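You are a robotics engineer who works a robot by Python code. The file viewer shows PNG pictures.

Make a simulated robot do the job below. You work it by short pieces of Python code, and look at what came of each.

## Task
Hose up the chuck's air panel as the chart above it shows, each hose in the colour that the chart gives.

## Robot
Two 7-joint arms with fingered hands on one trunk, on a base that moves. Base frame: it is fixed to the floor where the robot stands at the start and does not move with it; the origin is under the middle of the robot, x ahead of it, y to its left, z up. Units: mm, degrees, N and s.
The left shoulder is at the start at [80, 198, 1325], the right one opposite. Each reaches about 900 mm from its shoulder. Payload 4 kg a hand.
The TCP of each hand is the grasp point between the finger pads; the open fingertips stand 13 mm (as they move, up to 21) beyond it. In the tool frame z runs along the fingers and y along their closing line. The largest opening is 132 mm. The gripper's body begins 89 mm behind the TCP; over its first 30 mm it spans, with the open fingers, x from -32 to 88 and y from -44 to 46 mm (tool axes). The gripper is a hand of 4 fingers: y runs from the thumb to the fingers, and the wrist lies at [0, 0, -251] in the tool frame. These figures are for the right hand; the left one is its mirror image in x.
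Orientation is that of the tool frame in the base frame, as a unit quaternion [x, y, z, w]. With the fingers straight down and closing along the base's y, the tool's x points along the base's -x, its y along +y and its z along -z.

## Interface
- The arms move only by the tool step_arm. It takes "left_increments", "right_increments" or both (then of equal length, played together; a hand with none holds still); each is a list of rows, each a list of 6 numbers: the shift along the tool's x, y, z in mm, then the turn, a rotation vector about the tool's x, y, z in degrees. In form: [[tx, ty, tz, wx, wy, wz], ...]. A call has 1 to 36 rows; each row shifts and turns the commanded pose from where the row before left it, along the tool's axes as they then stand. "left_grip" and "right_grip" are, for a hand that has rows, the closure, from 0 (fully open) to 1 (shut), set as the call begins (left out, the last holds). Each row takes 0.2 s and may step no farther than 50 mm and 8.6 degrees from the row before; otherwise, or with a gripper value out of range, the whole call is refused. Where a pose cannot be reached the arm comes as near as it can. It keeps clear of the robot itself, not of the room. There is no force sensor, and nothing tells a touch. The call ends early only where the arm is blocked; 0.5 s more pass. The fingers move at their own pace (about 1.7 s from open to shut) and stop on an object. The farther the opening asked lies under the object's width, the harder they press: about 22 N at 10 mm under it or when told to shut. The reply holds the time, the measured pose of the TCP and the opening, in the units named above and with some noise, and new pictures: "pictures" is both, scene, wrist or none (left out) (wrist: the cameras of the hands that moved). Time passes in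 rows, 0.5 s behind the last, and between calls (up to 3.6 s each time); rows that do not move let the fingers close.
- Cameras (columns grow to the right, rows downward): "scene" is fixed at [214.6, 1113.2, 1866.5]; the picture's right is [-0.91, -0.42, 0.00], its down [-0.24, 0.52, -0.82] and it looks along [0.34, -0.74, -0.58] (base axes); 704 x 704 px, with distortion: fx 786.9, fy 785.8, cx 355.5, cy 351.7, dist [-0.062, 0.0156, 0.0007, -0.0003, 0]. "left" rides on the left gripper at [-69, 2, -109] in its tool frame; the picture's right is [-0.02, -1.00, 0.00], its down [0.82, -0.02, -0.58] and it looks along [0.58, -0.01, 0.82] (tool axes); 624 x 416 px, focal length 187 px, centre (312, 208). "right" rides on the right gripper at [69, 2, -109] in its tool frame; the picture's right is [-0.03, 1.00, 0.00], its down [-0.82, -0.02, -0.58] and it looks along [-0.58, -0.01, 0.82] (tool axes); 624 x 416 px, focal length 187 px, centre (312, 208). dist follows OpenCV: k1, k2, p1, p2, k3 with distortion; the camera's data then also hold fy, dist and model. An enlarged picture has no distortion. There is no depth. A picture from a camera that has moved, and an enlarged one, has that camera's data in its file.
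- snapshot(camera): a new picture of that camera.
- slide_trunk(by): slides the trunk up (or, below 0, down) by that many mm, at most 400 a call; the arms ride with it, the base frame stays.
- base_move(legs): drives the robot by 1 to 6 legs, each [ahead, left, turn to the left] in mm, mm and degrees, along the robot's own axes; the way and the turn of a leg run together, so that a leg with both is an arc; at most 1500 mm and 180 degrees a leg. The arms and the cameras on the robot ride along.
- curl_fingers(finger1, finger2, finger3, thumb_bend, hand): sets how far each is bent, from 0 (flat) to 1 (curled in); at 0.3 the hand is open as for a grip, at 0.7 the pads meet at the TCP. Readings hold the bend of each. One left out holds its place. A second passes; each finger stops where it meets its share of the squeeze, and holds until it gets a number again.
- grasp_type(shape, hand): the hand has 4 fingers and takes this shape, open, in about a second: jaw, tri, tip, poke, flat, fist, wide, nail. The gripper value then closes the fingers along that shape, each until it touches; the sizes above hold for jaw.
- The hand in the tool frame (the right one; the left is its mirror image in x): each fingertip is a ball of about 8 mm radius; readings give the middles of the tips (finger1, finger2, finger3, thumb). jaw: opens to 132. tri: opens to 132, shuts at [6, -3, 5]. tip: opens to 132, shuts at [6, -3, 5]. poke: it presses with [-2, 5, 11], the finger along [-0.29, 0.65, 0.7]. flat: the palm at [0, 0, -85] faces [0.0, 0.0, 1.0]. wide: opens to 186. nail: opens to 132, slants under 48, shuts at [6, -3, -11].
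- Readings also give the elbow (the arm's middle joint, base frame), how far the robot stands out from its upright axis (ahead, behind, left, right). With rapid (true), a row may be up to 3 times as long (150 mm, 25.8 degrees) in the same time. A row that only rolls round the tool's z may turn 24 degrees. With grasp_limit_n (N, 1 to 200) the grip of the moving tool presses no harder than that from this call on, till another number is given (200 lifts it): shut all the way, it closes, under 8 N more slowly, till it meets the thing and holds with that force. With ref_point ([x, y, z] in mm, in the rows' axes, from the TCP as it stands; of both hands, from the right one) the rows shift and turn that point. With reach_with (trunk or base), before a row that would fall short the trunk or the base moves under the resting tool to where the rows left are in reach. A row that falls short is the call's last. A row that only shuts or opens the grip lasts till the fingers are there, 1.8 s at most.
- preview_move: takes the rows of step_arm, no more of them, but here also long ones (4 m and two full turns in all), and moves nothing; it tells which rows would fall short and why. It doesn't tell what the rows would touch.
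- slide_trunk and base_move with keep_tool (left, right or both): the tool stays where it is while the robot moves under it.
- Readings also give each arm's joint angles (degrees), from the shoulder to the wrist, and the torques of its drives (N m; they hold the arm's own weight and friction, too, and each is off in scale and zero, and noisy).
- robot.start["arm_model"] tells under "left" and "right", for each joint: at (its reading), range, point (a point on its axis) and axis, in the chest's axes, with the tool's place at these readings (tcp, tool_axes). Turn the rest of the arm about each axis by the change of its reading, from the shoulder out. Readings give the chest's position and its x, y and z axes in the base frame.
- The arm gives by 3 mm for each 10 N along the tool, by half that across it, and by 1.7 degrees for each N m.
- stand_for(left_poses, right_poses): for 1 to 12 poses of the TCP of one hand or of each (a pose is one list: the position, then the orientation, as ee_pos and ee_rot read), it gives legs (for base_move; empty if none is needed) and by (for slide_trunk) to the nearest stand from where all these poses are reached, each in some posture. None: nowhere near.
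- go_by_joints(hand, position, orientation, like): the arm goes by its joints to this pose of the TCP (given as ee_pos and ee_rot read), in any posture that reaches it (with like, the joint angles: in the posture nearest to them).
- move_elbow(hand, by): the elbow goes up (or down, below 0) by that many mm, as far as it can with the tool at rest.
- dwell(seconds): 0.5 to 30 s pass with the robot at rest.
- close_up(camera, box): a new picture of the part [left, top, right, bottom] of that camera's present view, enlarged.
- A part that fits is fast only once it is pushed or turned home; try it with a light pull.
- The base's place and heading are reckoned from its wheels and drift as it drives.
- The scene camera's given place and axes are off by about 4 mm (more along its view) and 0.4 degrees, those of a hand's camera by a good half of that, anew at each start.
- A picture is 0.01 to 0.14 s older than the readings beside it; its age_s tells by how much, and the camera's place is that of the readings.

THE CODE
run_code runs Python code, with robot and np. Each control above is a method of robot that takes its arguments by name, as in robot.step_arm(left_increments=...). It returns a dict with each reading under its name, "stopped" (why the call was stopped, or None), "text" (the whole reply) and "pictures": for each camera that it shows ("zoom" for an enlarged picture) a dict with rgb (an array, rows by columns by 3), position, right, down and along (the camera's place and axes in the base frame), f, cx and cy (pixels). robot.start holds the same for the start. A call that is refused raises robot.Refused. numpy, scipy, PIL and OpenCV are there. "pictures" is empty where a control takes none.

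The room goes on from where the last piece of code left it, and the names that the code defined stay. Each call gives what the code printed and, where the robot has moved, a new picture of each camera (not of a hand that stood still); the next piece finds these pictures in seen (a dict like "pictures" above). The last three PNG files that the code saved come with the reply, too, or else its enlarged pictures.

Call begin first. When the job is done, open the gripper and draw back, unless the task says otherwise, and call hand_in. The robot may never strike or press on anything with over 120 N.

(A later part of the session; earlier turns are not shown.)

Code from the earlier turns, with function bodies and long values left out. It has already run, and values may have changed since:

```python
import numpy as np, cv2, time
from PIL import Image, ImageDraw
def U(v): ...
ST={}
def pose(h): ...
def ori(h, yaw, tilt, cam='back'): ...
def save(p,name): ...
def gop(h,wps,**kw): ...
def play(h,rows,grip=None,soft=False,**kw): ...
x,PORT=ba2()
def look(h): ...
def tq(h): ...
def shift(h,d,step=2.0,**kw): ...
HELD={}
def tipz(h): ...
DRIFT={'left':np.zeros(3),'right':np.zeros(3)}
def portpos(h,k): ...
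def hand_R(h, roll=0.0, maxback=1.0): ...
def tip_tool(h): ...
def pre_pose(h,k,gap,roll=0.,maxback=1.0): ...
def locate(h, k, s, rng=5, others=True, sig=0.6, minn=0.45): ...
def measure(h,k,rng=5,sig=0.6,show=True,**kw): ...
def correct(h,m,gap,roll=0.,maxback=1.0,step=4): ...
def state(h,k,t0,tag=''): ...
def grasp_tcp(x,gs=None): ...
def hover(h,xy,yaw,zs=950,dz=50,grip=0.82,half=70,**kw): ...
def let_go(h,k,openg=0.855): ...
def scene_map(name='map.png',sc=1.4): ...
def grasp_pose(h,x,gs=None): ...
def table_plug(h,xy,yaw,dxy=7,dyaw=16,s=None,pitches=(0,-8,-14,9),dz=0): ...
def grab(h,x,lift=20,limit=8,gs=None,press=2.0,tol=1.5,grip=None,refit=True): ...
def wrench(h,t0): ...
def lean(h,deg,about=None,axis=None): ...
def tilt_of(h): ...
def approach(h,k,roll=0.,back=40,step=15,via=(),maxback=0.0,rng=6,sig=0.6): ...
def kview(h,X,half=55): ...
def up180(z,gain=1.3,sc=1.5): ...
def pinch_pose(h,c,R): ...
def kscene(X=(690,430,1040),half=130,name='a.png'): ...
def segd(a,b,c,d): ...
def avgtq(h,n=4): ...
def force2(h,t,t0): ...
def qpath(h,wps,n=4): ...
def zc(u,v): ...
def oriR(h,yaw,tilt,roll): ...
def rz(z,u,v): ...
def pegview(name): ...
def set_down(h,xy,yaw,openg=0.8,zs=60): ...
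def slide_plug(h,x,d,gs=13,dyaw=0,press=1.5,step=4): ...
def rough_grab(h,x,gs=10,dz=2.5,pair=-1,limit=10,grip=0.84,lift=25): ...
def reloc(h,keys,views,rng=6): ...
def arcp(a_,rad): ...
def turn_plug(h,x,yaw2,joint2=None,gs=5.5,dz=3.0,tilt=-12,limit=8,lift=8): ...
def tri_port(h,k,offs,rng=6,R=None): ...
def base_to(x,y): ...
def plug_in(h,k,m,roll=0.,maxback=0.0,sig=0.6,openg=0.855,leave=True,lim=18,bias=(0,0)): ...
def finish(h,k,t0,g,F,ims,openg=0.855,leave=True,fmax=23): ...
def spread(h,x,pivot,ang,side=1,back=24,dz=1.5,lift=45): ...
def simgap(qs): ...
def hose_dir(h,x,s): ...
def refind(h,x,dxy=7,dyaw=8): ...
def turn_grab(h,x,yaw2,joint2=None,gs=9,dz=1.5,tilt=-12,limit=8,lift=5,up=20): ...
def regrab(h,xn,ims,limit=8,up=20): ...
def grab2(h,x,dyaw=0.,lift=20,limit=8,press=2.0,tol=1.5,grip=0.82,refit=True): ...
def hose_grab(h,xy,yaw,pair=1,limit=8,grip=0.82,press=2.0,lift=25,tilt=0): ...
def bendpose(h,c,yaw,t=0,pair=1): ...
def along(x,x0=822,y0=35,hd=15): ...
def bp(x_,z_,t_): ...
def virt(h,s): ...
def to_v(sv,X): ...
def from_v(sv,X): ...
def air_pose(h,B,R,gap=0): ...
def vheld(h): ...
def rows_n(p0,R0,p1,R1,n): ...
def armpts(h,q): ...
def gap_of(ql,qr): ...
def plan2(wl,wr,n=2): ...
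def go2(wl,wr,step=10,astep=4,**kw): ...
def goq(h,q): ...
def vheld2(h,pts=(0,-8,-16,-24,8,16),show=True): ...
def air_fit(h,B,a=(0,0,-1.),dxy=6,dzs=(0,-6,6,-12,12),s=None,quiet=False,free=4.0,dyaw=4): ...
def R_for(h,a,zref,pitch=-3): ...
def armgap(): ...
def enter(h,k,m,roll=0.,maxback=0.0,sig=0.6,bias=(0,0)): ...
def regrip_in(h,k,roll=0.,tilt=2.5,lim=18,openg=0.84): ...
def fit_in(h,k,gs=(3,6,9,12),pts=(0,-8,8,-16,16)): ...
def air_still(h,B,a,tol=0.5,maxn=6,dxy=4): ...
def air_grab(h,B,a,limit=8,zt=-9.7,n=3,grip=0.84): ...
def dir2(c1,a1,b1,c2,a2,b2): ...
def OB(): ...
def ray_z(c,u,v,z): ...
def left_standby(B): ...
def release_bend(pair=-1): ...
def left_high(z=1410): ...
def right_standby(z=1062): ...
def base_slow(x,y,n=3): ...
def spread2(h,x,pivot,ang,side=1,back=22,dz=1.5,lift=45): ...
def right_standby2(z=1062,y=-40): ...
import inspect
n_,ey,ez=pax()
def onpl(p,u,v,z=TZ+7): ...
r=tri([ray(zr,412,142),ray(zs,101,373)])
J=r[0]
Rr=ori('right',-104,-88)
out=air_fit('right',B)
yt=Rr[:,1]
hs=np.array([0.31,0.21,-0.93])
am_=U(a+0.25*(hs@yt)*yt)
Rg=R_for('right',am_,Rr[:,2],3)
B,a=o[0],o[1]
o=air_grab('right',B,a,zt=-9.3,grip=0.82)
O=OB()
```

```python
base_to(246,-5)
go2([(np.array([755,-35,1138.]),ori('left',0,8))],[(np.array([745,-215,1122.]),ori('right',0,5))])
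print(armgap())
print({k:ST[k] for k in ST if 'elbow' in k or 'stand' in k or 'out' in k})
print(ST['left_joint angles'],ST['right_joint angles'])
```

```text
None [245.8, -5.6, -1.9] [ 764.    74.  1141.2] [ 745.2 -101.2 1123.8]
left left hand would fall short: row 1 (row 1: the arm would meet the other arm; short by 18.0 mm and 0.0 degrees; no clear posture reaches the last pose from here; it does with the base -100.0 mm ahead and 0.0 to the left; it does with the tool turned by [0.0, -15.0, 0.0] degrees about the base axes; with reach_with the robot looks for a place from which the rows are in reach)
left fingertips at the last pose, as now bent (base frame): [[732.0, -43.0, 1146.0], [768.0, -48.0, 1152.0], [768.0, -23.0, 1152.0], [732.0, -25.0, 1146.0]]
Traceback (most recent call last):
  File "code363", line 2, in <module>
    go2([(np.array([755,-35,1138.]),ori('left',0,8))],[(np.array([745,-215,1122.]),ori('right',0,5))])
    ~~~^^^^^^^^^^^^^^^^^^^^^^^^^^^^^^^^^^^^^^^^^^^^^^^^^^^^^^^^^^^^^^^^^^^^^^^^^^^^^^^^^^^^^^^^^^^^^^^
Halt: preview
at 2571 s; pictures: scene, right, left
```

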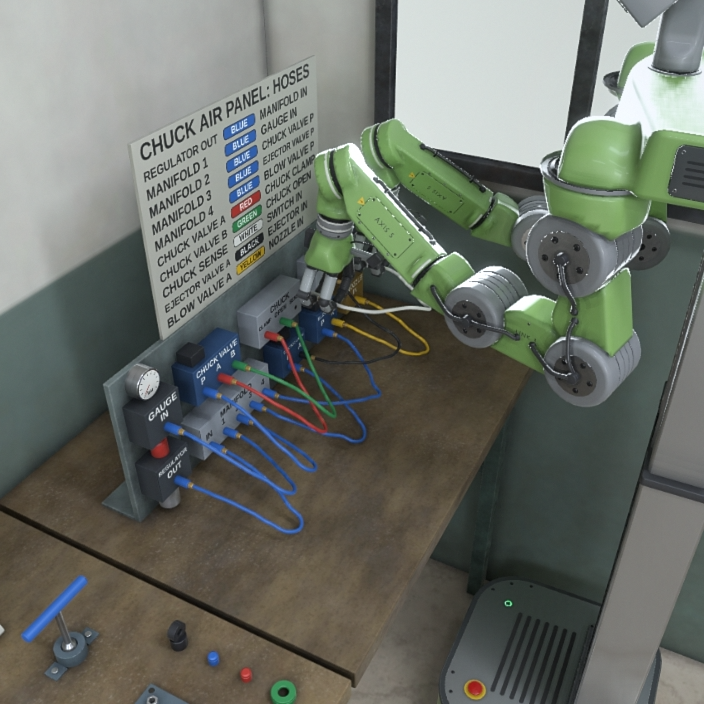

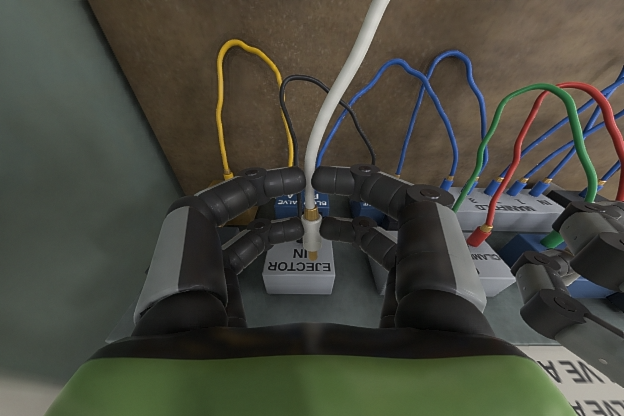

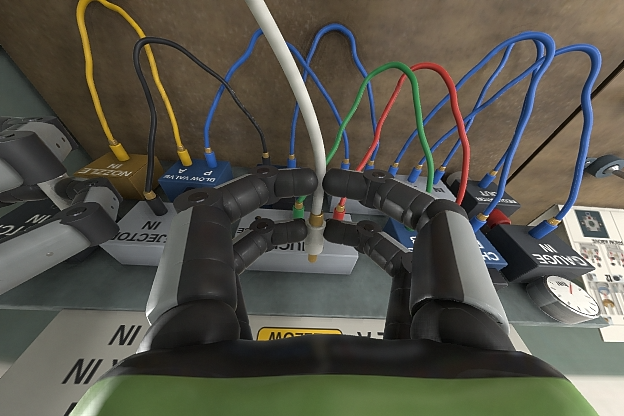

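```python
for k in (1,2,3):
    go2([(np.array([764-3*k,74-36*k,1140.]),ori('left',0,8))],[(np.array([745,-101-38*k,1123.]),ori('right',0,5))])
    print(armgap(),{k_:ST[k_] for k_ in ST if 'elbow' in k_ or 'stands' in k_})
print(ST['left_joint angles'],ST['right_joint angles'])
```

```text
off [-3.5  0.5 -0.6] [-3.4 -2.2  1.5]
(np.float64(177.94877716155136),) {'left_elbow': [459.6, 138.8, 1254.8], 'right_elbow': [445.3, -184.2, 1233.8], 'stands out': [540.0, 275.0, 284.0, 278.0]}
off [ 0.1 -0.9 -0.1] [ 0.4  0.6 -1.8]
(np.float64(175.81775149512262),) {'left_elbow': [468.8, 123.1, 1264.7], 'right_elbow': [447.1, -196.7, 1235.8], 'stands out': [540.0, 275.0, 287.0, 275.0]}
off [0.2 0.2 1.9] [ 0.5 -0.2  1.7]
(np.float64(180.2835409244552),) {'left_elbow': [472.7, 107.7, 1269.2], 'right_elbow': [444.6, -208.8, 1240.0], 'stands out': [538.0, 275.0, 289.0, 275.0]}
[-28.2, -1.5, 89.0, 32.5, 57.1, -149.2, -0.9] [-0.5, -15.7, 90.6, 48.4, 74.2, -163.8, -17.0]
at 2577 s; pictures: scene, right, left
```

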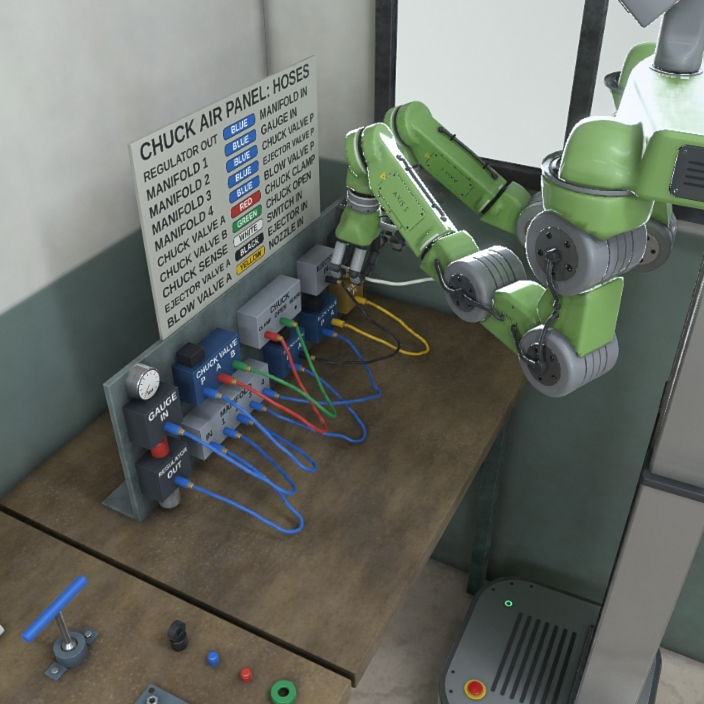

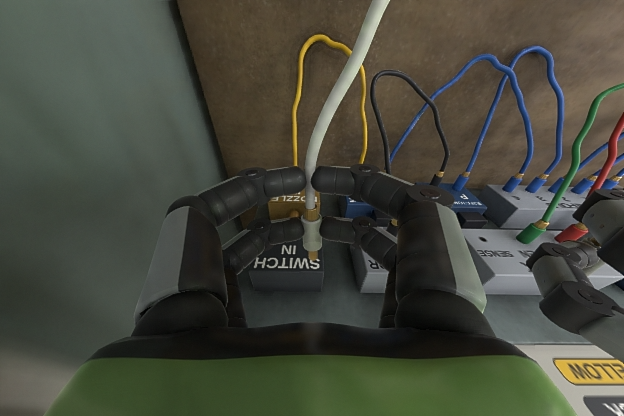

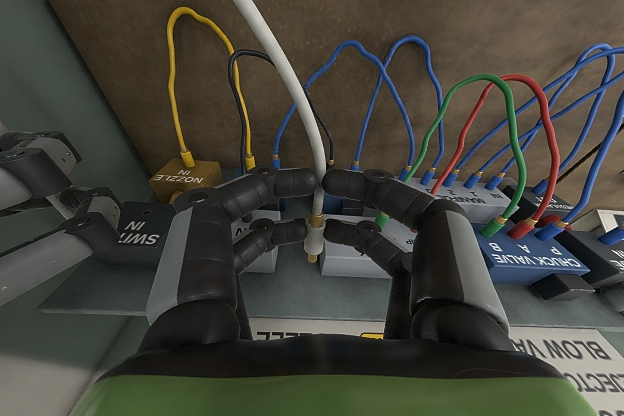

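```python
print(PORT['SWITCH'])
print(np.round(qpath('right',[(np.array([762,-230,1095.]),ori('right',0,4)),(np.array([787,-236,1059.]),ori('right',-2.7,0)),(np.array([812,-237,1059.]),ori('right',-2.7,0))],n=2),1))
print(np.round(qpath('left',[(np.array([775,5,1105.]),ori('left',0,4)),(np.array([797,9,1059.]),ori('left',-2.7,0)),(np.array([825,8,1059.]),ori('left',-2.7,0))],n=2),1))
```

```text
[ 847.04 -235.95 1070.22]
[[   0.6  -11.7   84.2   49.5   72.  -161.4  -20.4    0. ]
 [   1.5   -8.4   78.5   50.8   70.2 -159.4  -23.1    0. ]
 [   1.7   -2.9   72.1   48.9   67.9 -157.   -24.1    0. ]
 [   2.     2.8   65.5   47.    65.4 -154.3  -25.5    0. ]
 [   1.9    6.6   62.2   45.9   64.2 -152.9  -26.7    0. ]
 [   1.9   10.5   58.8   44.8   62.8 -151.3  -28.     0. ]]
[[ -24.7   -0.2   85.1   33.    57.3 -147.7   -4.9    0. ]
 [ -21.6    1.    81.5   33.3   57.3 -146.5   -8.5    0. ]
 [ -20.5    5.1   74.9   32.7   56.  -143.7  -12.7    0. ]
 [ -19.4    9.7   67.9   31.8   54.5 -140.7  -17.1    0. ]
 [ -18.9   14.    64.1   30.5   53.4 -139.2  -18.8    0. ]
 [ -18.4   18.4   60.    29.3   52.2 -137.5  -20.5    0. ]]
at 2577 s; pictures: none, as the robot has not moved
```

```python
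m=approach('right','SWITCH',roll=0,back=12,via=[(np.array([757,-232,1097.]),ori('right',0,4))],rng=10,sig=3)
print(DRIFT, armgap())
```

```text
held: shoulder [-36.11  -0.03 -10.44] yaw 1.0 pitch 2.8 good 0.74 tips [  6.4  12.1 -13.4  -9.4]
SWITCH gap 18.6 left -0.74 up 2.96 yaw 0.9 pitch 2.4 seen [('SWITCH', np.float64(1.0), np.float64(4.07))] shift [-4.17 -0.45  1.82]
{'left': array([ 2.14, -7.39,  0.15]), 'right': array([ 0.74, -7.04, -0.15])} (np.float64(202.45517815608454),)
at 2579 s; pictures: scene, right, fit.png
```

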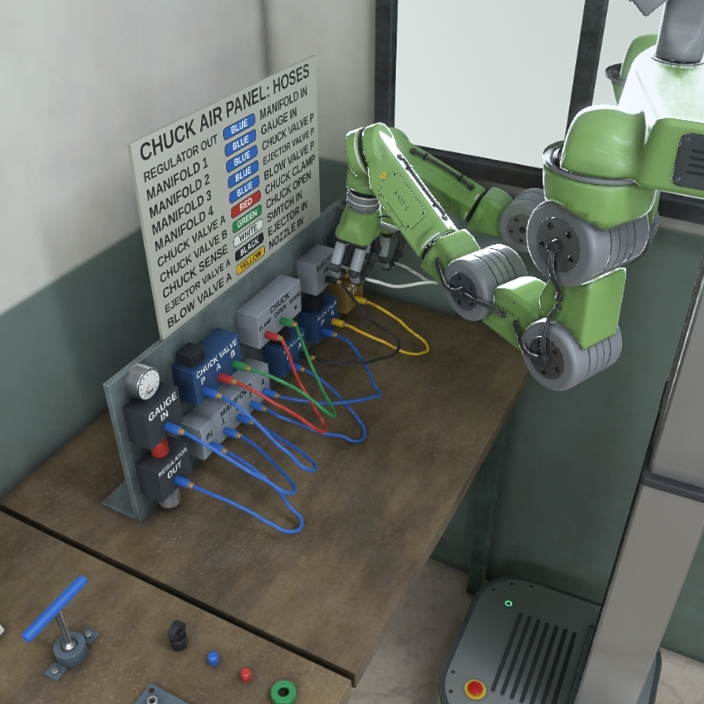

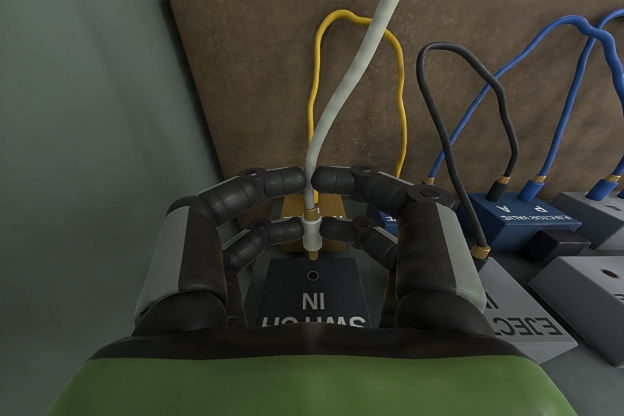

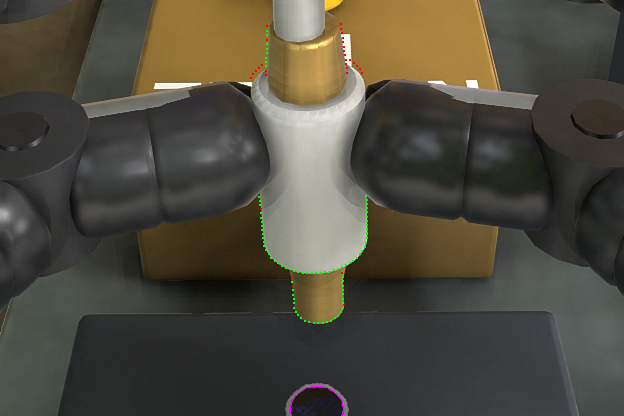

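```python
DRIFT['right']=DRIFT['right']+np.array([-1.9,-0.45,0]); DRIFT['left']=DRIFT['left']+np.array([-1.9,-0.45,0])
m=measure('right','SWITCH')
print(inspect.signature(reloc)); c=reloc.__code__; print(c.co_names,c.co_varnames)
```

```text
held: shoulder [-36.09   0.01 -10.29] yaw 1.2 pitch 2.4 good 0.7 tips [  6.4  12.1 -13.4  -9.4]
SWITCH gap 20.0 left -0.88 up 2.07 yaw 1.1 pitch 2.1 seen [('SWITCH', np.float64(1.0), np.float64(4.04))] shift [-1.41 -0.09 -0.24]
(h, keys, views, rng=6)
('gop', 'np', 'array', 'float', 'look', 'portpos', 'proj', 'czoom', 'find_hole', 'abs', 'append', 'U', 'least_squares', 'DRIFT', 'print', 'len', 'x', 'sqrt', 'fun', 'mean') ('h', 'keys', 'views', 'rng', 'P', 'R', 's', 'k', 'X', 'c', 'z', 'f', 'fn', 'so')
at 2580 s; pictures: 4315_zoom.png, 4316_zoom.png
```

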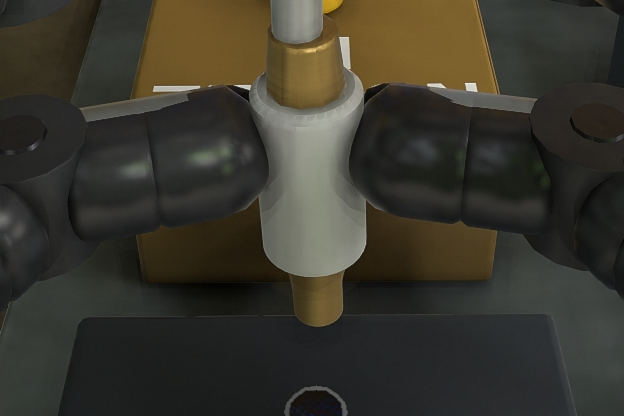

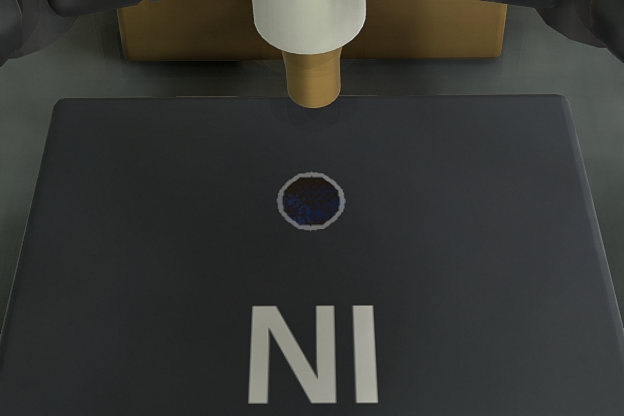

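```python
p,R=pose('right'); print(p); old=DRIFT['right'].copy()
reloc('right',['SWITCH'],[(p+[-8,0,36],ori('right',-2.7,3)),(p+[-5,28,12],R),(p+[-25,0,-12],R),(p+[0,-14,0],R),(p,R)])
print(old,DRIFT)
```

```text
[ 774.7 -239.3 1058. ]
right 4 drift [ 0.48 -7.6  -2.02] rms 0.3719981861653167
[-1.16 -7.49 -0.15] {'left': array([ 0.24, -7.84,  0.15]), 'right': array([-1.16, -7.49, -0.15])}
at 2585 s; pictures: scene, 4328_zoom.png, 4332_zoom.png, 4336_zoom.png
```

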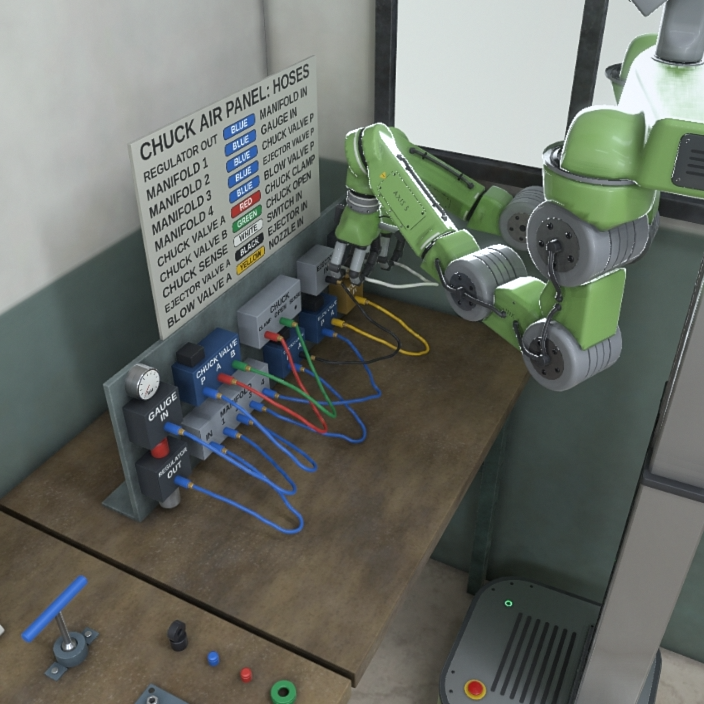

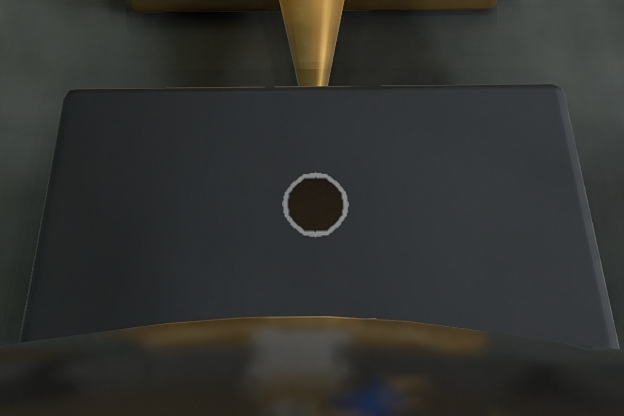

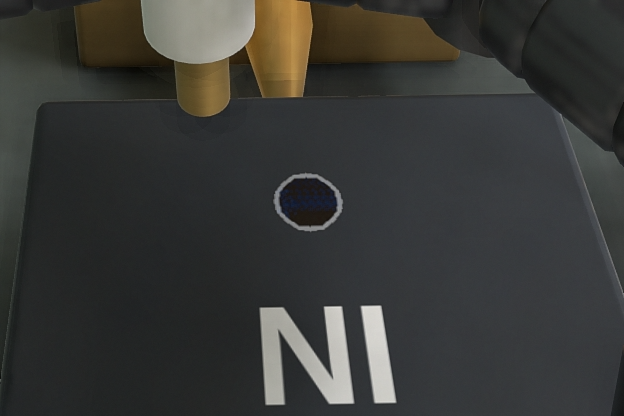

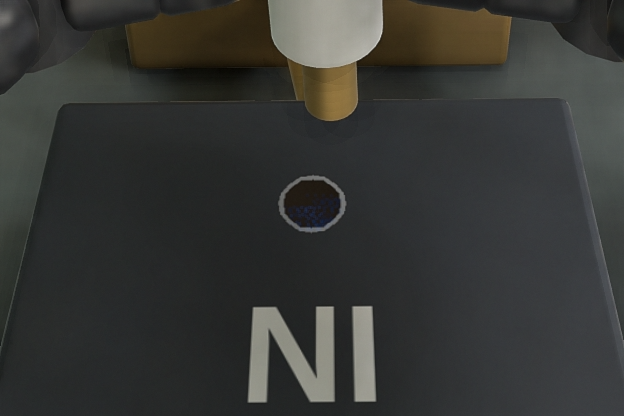

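```python
DRIFT['right']=np.array([-1.6,-7.55,-0.5])
m=measure('right','SWITCH')
plug_in('right','SWITCH',m,roll=0,openg=0.86,bias=(0,-0.6),leave=False)
```

```text
held: shoulder [-36.1    0.06 -10.1 ] yaw 1.3 pitch 2.0 good 0.76 tips [  6.4  12.1 -13.4  -9.4]
SWITCH gap 20.6 left -3.25 up -0.06 yaw 1.2 pitch 1.8 seen [('SWITCH', np.float64(1.0), np.float64(4.04))] shift [-0.4   0.1   0.09]
held: shoulder [-36.07   0.06 -10.11] yaw 1.4 pitch 2.0 good 0.78 tips [  6.4  12.1 -13.4  -9.4]
SWITCH gap 8.7 left 1.14 up 1.39 yaw 0.3 pitch 1.7 seen [('SWITCH', np.float64(1.0), np.float64(4.03))] shift [-0.5  -0.8   0.12]
held: shoulder [-35.91   0.07 -10.25] yaw 1.3 pitch 2.0 good 0.78 tips [  6.4  12.1 -13.4  -9.4]
SWITCH gap 9.1 left 0.73 up 0.54 yaw 0.2 pitch 1.8 seen [('SWITCH', np.float64(1.0), np.float64(4.03))] shift [-0.04  0.24  0.87]
entered to face 7.3 in hand [-36.1  -0.3  -9.7] pitch -0.8 F [ 3.   0.9 -1.2] good 0.67
in to face 5.8 in hand [-35.7  -1.   -9.3] pitch 0.3 F [ 7.6  0.7 -0.5] good 0.65
push to face 4.7 in hand [-35.2  -0.9  -8.9] pitch -1.2 F [11.2 -0.4  0.4] good 0.66
push to face 1.7 in hand [-35.1  -0.9  -9. ] pitch -1.1 F [ 7.3  0.5 -0.3] good 0.64
push to face 2.0 in hand [-34.8  -1.   -9.2] pitch -0.7 F [12.9 -1.1 -2. ] good 0.63
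ease to face 2.2 in hand [-35.   -0.9  -9.2] pitch -1.3 F [ 5.7  0.3 -1.5] good 0.63
pull to face 1.3 in hand [-35.3  -0.9  -9.3] pitch -1.7 F [-0.4  0.6 -0.7] good 0.63
pull to face 1.5 in hand [-35.4  -1.   -9.1] pitch -2.4 F [-4.3  0.2 -2.4] good 0.62
rest to face 1.6 in hand [-35.5  -0.9  -9.1] pitch -2.2 F [-0.7 -0.3 -1.2] good 0.64
at 2596 s; pictures: scene, right, fit.png
```

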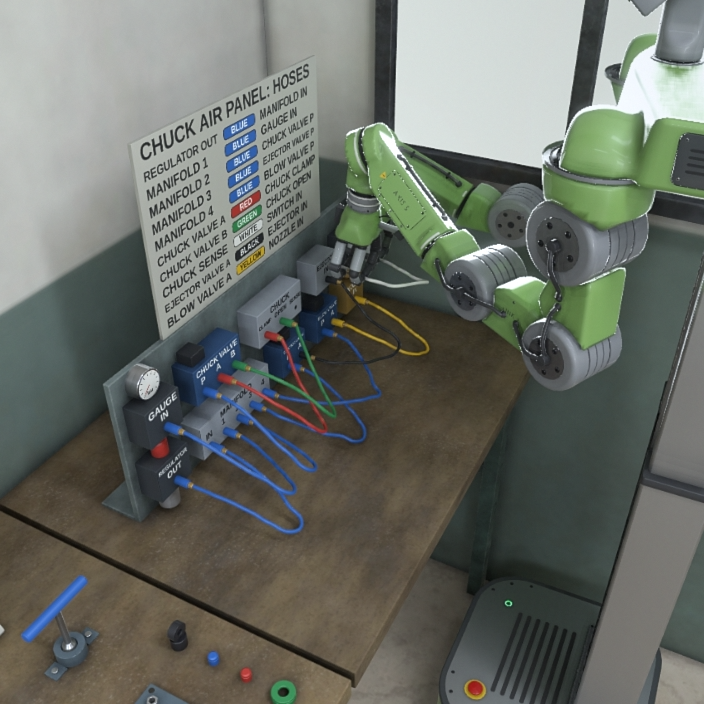

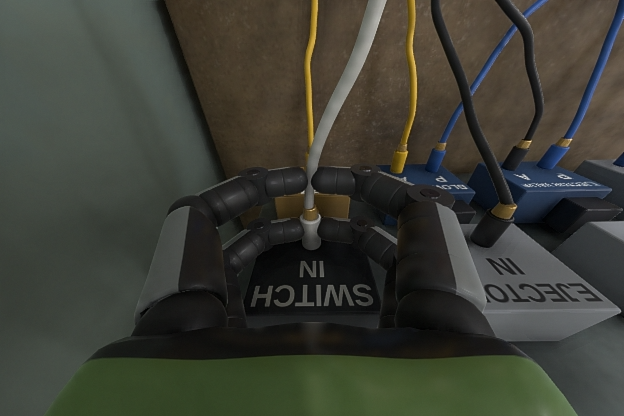

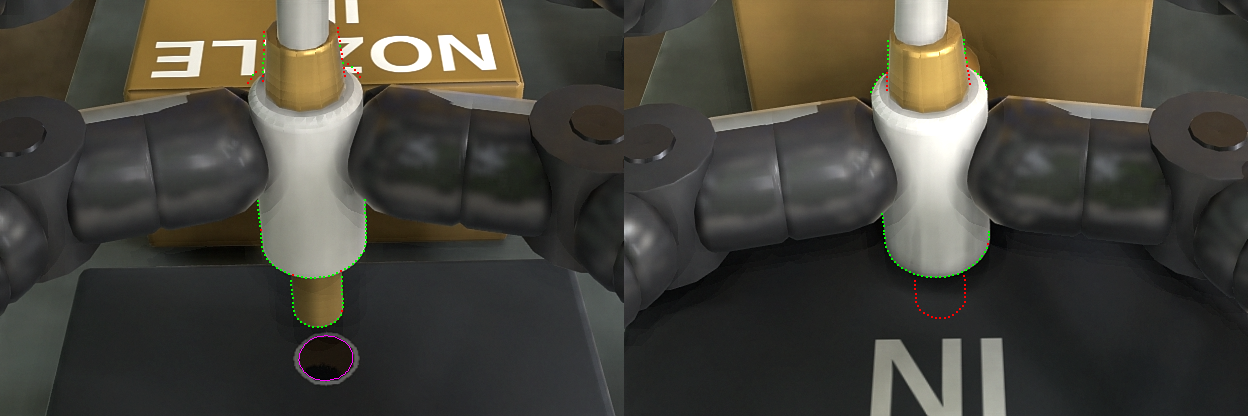

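```python
t0=tq('right')
shift('right',n_*4,step=1.5); o=state('right','SWITCH',t0,'push')
shift('right',n_*2.5,step=1.5); o=state('right','SWITCH',t0,'push')
shift('right',-n_*6.5,step=1.5); o=state('right','SWITCH',t0,'ease')
shift('right',-n_*2.8,step=1.5); o=state('right','SWITCH',t0,'pull')
shift('right',n_*2.8,step=1.5); o=state('right','SWITCH',t0,'rest')
```

```text
push to face 1.3 in hand [-35.1  -0.8  -9. ] pitch -1.7 F [6.5 0.5 0.6] good 0.64
push to face 0.8 in hand [-35.   -0.8  -8.9] pitch -1.5 F [11.4 -0.1 -0.2] good 0.62
ease to face 1.6 in hand [-35.2  -0.8  -9. ] pitch -2.1 F [0.5 0.4 0.2] good 0.61
pull to face 2.4 in hand [-35.4  -0.8  -8.9] pitch -2.7 F [-3.3  0.3  0. ] good 0.6
rest to face 2.0 in hand [-35.6  -0.7  -8.9] pitch -2.3 F [ 0.2  0.1 -1.9] good 0.63
at 2600 s; pictures: scene, 4387_zoom.png, 4390_zoom.png, 4393_zoom.png
```

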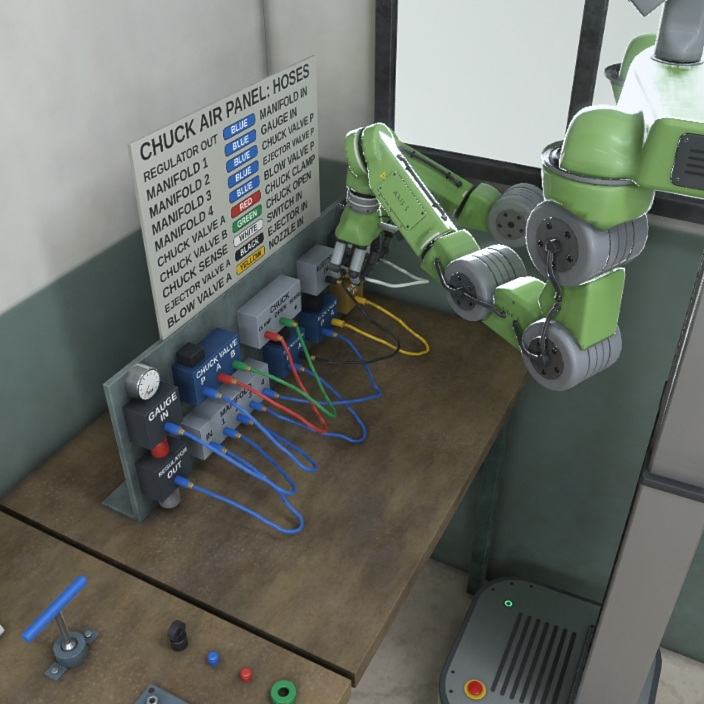

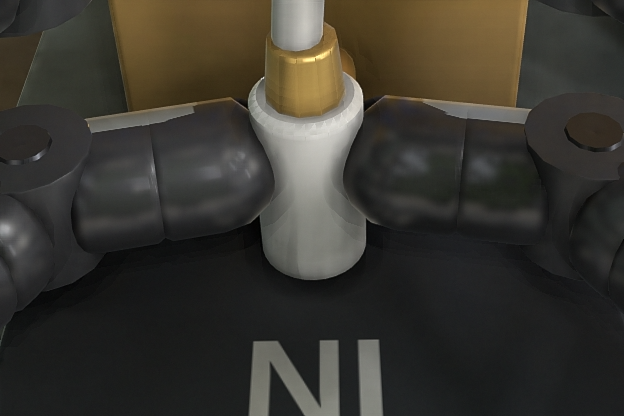

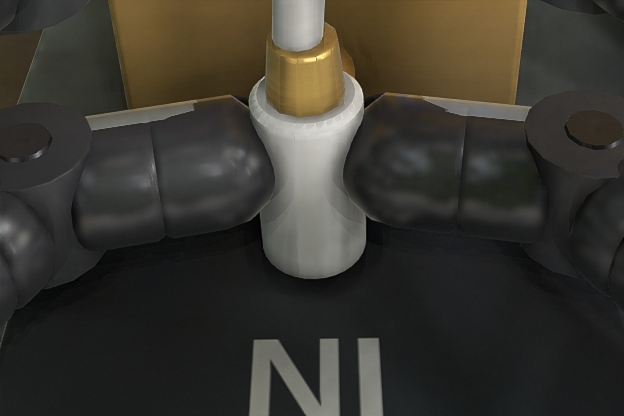

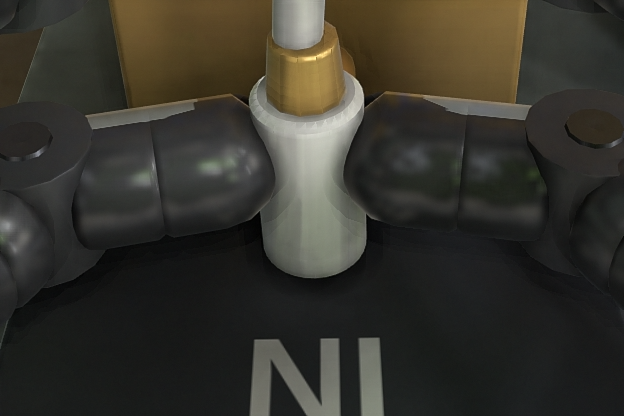

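```python
o=let_go('right','SWITCH',0.86)
gop('right',[(np.array([765,-238,1115.]),ori('right',0,12))])
gop('right',[(np.array([750,-240,1150.]),ori('right',0,20))])
print(armgap())
DRIFT['left']=np.array([-1.0,-7.9,0.3])
m=approach('left','SENSE',roll=10,back=12,via=[(np.array([770,0,1108.]),ori('left',0,4))],rng=8,sig=1.0)
print(armgap())
```

```text
seated SWITCH [-0.6 -0.2 -0.  -1.1 -1.4] 0.68
right at [ 763.9 -238.7 1115.1] err [-1.1 -0.7  0.1] [ 0.24  0.18 -0.09] w 19.3 q [3.1, -19.0, 86.5, 54.5, 56.9, -142.3, -38.4]
right at [ 751.3 -239.4 1149.4] err [ 1.3  0.6 -0.6] [ 0.06 -0.15 -0.34] w 19.3 q [3.8, -28.6, 89.4, 67.9, 55.4, -139.2, -40.9]
(np.float64(204.95307957345227),)
held: shoulder [37.89  1.01 -8.6 ] yaw -1.9 pitch -1.8 good 0.7 tips [  7.   12.5 -11.9 -10.2]
SENSE gap 21.7 left 0.44 up 1.75 yaw -0.2 pitch -0.6 seen [('SENSE', np.float64(1.0), np.float64(3.94))] shift [ 0.26 -1.33  0.89]
(np.float64(217.30098531044558),)
at 2609 s; pictures: scene, right, left, fit.png
```

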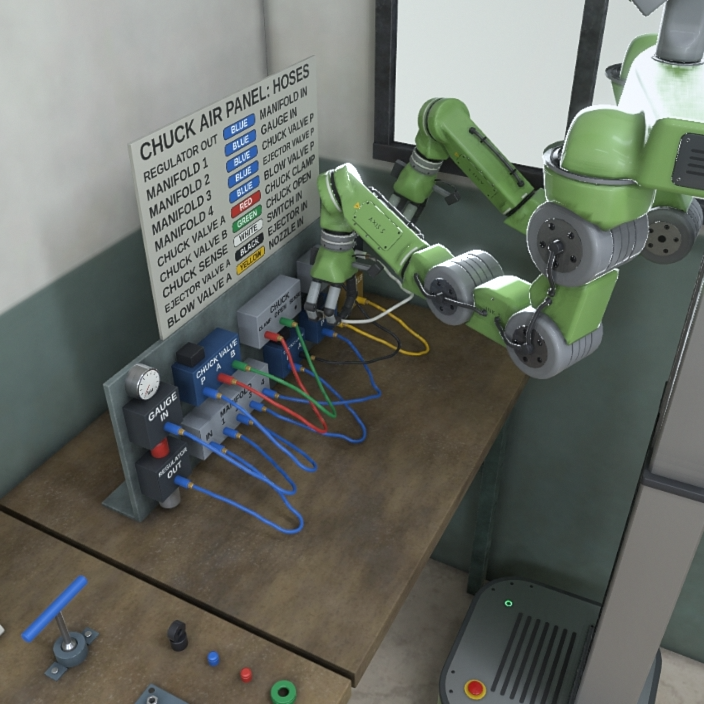

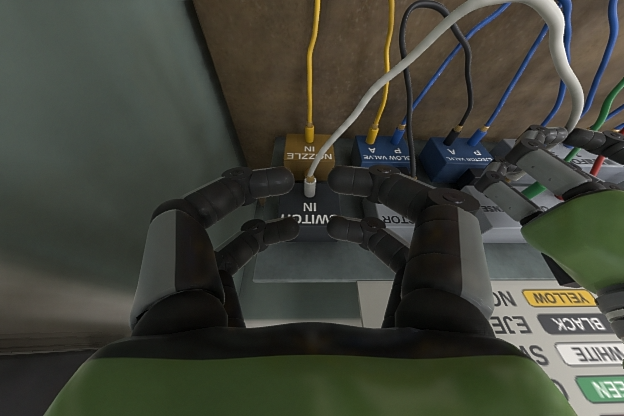

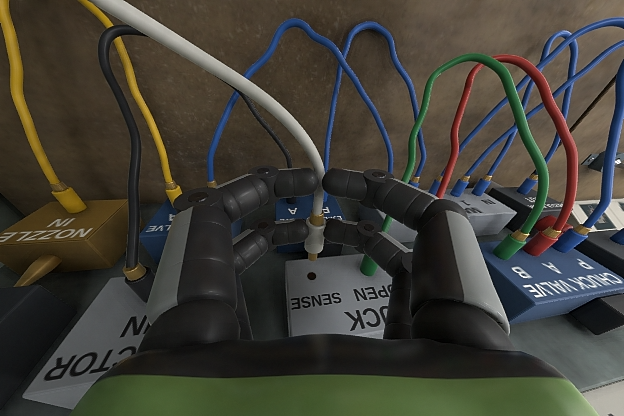

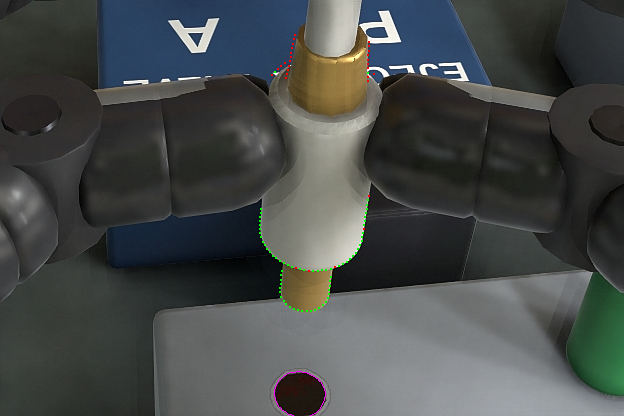

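```python
DRIFT['left']=DRIFT['left']+np.array([0.5,-1.2,0.4])
m=measure('left','SENSE')
plug_in('left','SENSE',m,roll=10,openg=0.86,leave=False)
```

```text
held: shoulder [37.81  1.02 -8.67] yaw -1.9 pitch -1.7 good 0.68 tips [  7.   12.5 -11.9 -10.2]
SENSE gap 22.0 left 0.50 up 1.50 yaw -0.2 pitch -0.6 seen [('SENSE', np.float64(1.0), np.float64(3.95))] shift [ 0.02 -0.1   0.33]
held: shoulder [37.92  0.97 -8.29] yaw -1.0 pitch -4.7 good 0.67 tips [  7.   12.5 -11.9 -10.2]
SENSE gap 10.5 left -0.95 up 1.27 yaw 0.6 pitch -3.4 seen [('SENSE', np.float64(1.0), np.float64(3.97))] shift [-0.45  0.39 -0.07]
held: shoulder [38.02  1.01 -8.52] yaw -2.0 pitch -1.2 good 0.71 tips [  7.   12.5 -11.9 -10.2]
SENSE gap 7.8 left 0.14 up -2.51 yaw -1.0 pitch 3.2 seen [('SENSE', np.float64(0.69), np.float64(4.02))] shift [-0.44  0.65 -0.73]
held: shoulder [37.94  0.99 -8.41] yaw -1.8 pitch -1.5 good 0.68 tips [  7.   12.5 -11.9 -10.2]
SENSE gap 7.7 left 0.92 up 0.57 yaw 0.1 pitch 0.0 seen [('SENSE', np.float64(1.0), np.float64(3.98))] shift [-0.19  1.64  0.48]
entered to face 5.7 in hand [37.8  0.6 -8.1] pitch -2.4 F [ 2.9 -0.3 -0. ] good 0.63
in to face 5.0 in hand [37.6  0.9 -8.4] pitch -1.4 F [ 7.   0.2 -0.3] good 0.65
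push to face 3.6 in hand [37.3  0.9 -8.3] pitch -1.9 F [11.2  0.   0.4] good 0.65
push to face 0.3 in hand [37.1  1.  -8.3] pitch -2.7 F [ 9.8 -0.3  0.9] good 0.62
push to face -0.0 in hand [37.   1.1 -8.3] pitch -2.9 F [11.3 -0.9  1.1] good 0.61
ease to face -0.2 in hand [37.4  1.3 -8.3] pitch -3.3 F [-1.6  0.3  0.4] good 0.62
pull to face -0.2 in hand [37.6  1.3 -8.3] pitch -3.2 F [-4.5  0.3  1.2] good 0.62
rest to face -0.5 in hand [37.7  1.2 -8.2] pitch -3.0 F [1.2 0.  1.4] good 0.62
at 2620 s; pictures: scene, left, fit.png
```

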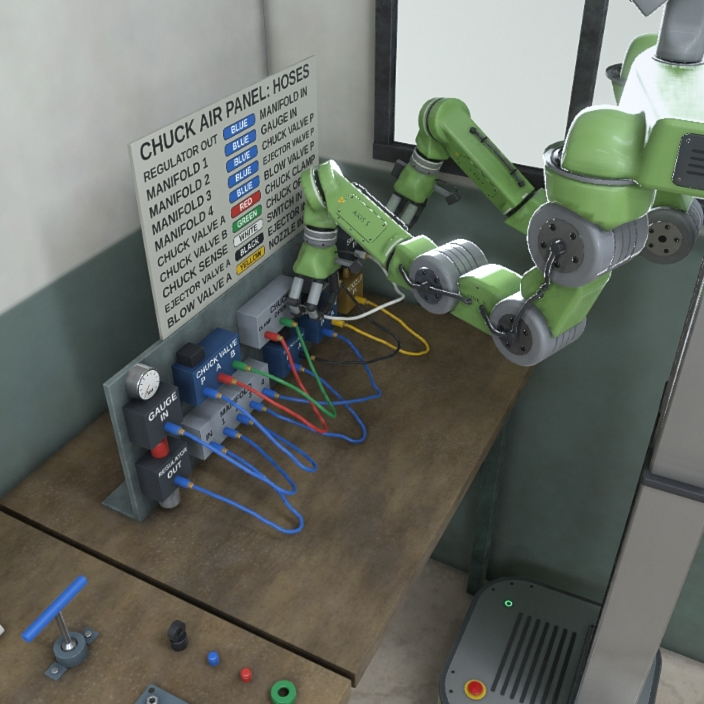

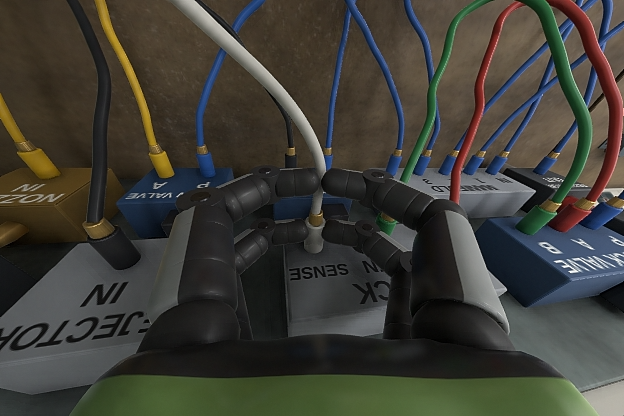

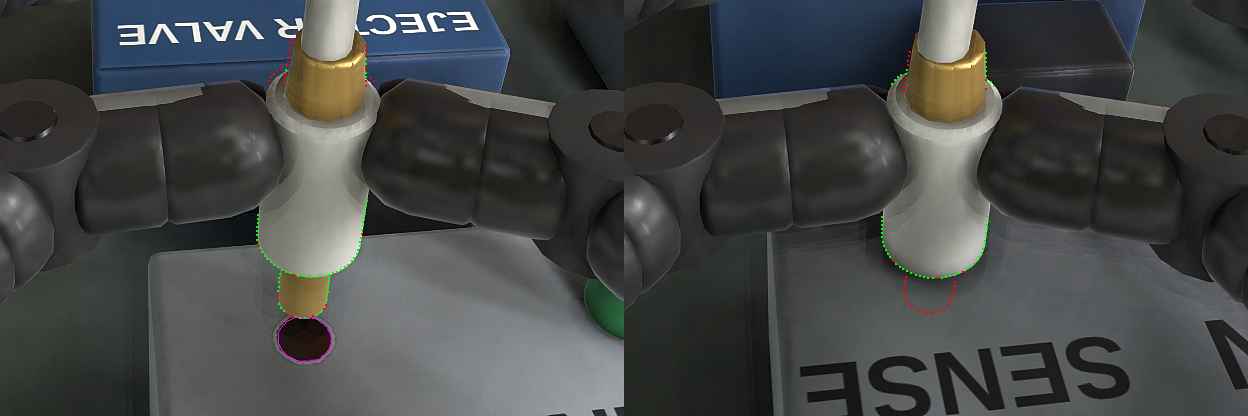

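```python
o=let_go('left','SENSE',0.86)
print(pose('left')[0]); s=look('left')
```

```text
seated SENSE [ 1.2  1.  -0.6  0.3 -2.9] 0.67
[ 784.4    2.3 1095.1]
at 2624 s; pictures: scene, left, 4456_zoom.png
```

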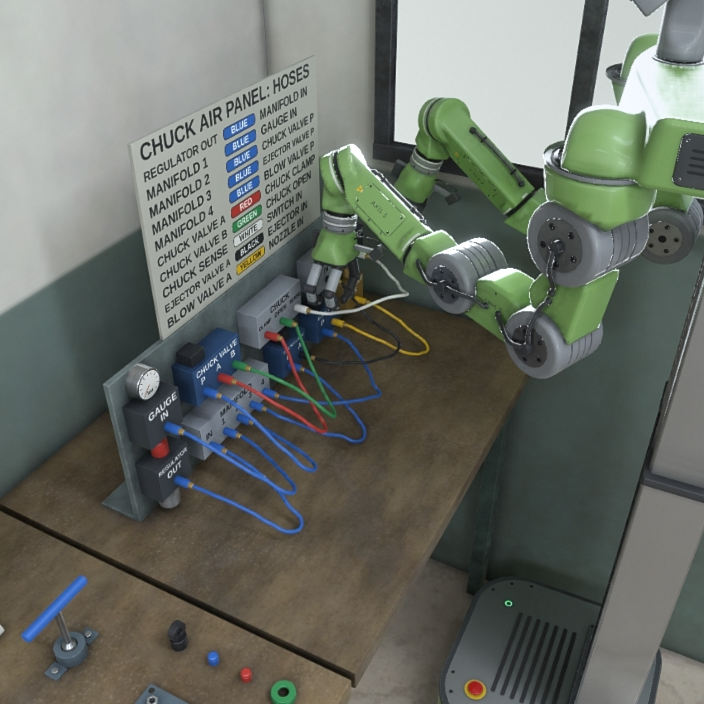

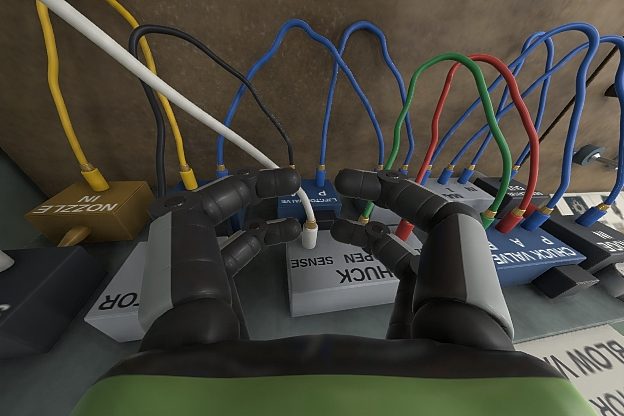

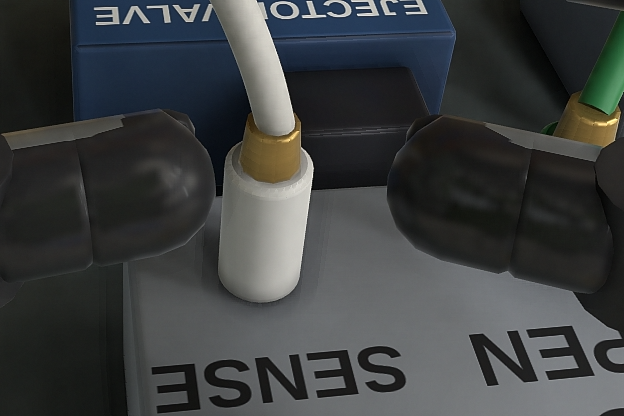

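```python
gop('left',[(np.array([775,20,1140.]),ori('left',0,12))])
gop('left',[(np.array([755,150,1160.]),ori('left',0,20))])
base_to(110,20)
play('left',[[0]*6]*8,grip=0.0); play('right',[[0]*6]*8,grip=0.0)
z=kscene((850,290,1010),150,'a.png'); z=kscene((850,-80,1010),190,'b.png')
z=robot.close_up(camera='scene',box=[110,45,340,345])['pictures']['zoom']; save(Image.fromarray(z['rgb']),'c.png')
```

```text
left at [ 773.3   22.7 1140.2] err [-1.7  2.7  0.2] [-0.02 -0.17  0.23] w 19.6 q [-21.6, -9.5, 88.2, 42.6, 50.2, -141.9, -13.4]
left at [ 756.6  147.6 1159.4] err [ 1.6 -2.4 -0.6] [-0.07  0.19 -0.25] w 19.6 q [-5.2, -28.5, 92.6, 66.7, 54.9, -144.3, -27.4]
None [109.4, 20.5, -2.0] [ 617.6  172.  1161.3] [ 610.8 -213.6 1151.2]
at 2636 s; pictures: scene, right, left, a.png, b.png, c.png
```

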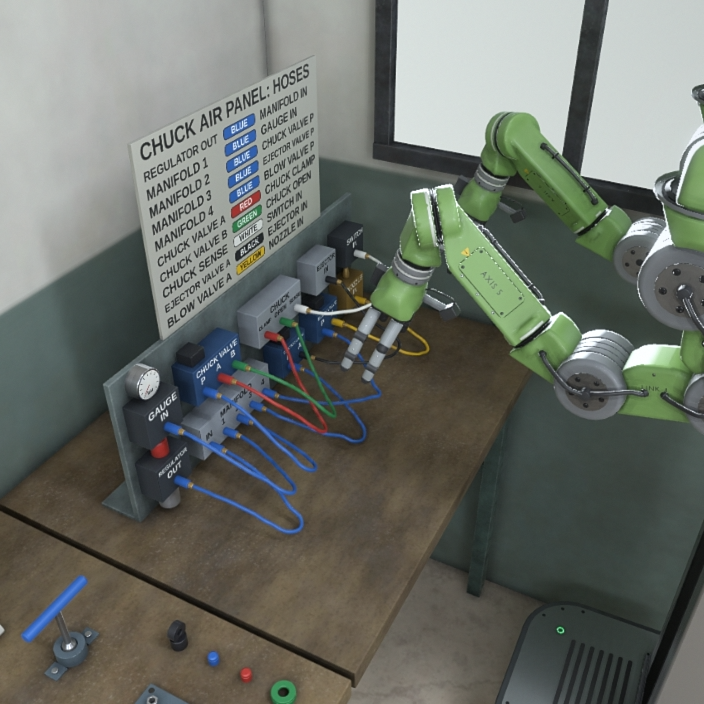

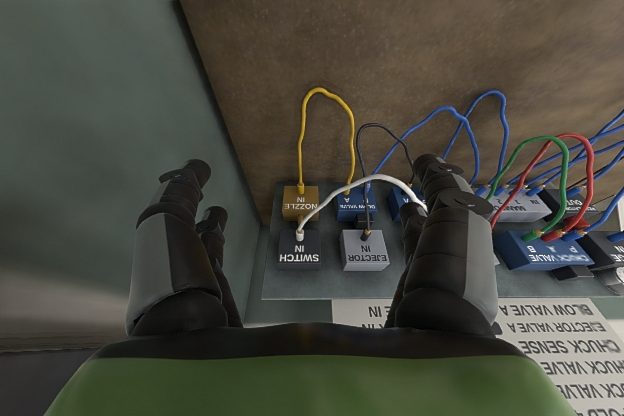

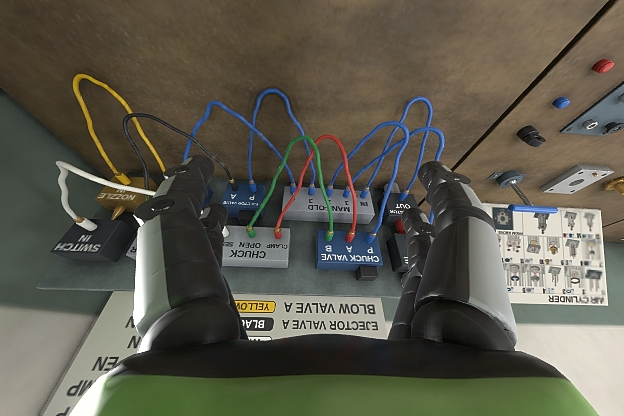

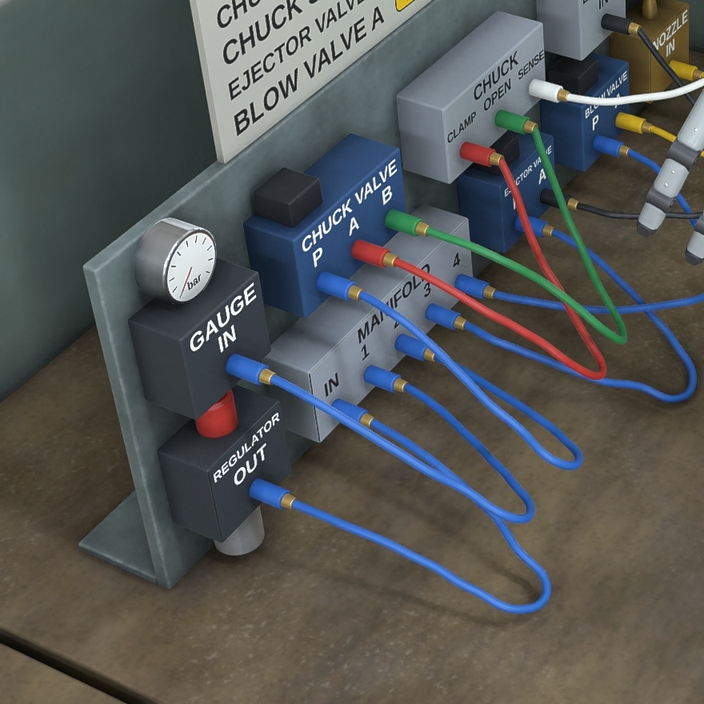

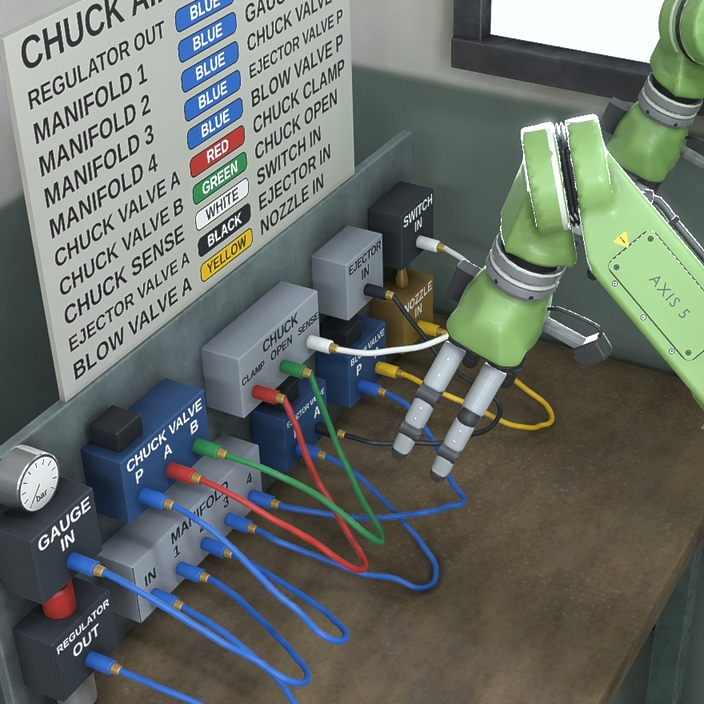

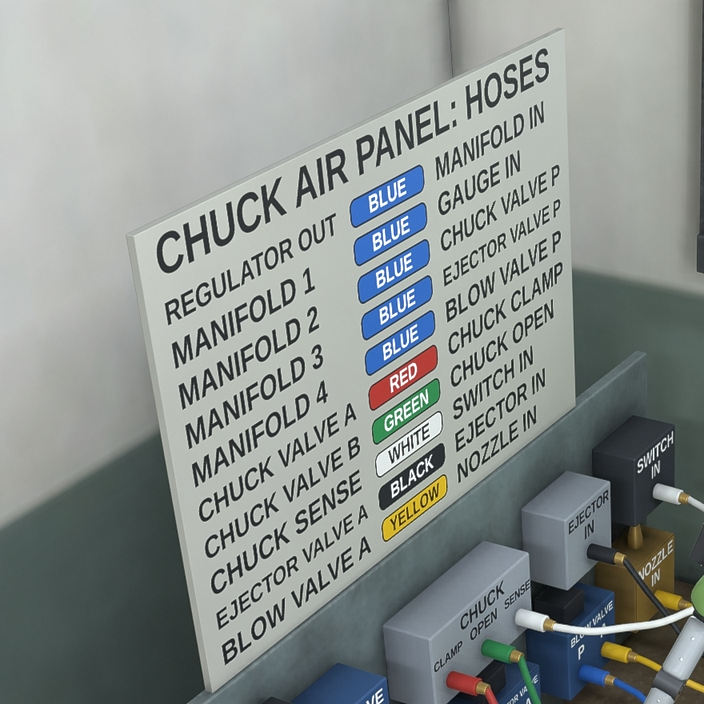

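```python
base_to(-20,20)
robot.dwell(seconds=8)
from PIL import ImageDraw
keys=['REG','MIN','M1','M2','M3','M4','GAUGE','CVP','CVA','CVB','CLAMP','OPEN','SENSE','EVP','EVA','BVP','BVA','EJ','NOZ','SWITCH']
tiles=[]
for k in keys:
    z=kscene(PORT[k]+np.array([-12,0,0]),30,'t.png')
    im=Image.fromarray(z['rgb']).resize((340,340),Image.LANCZOS); ImageDraw.Draw(im).text((6,6),k,fill=(255,255,0)); tiles.append(im)
for name,sub in (('a.png',tiles[:8]),('b.png',tiles[8:14]),('c.png',tiles[14:])):
    n=4 if len(sub)==8 else 3
    sh_=Image.new('RGB',(340*n,680))
    for i,t in enumerate(sub): sh_.paste(t,(340*(i%n),340*(i//n)))
    sh_.save(name)
```

```text
None [-24.7, 19.3, -2.1] [ 486.8  169.  1160.7] [ 476.8 -216.8 1150.1]
at 2645 s; pictures: scene, right, left, a.png, b.png, c.png
```

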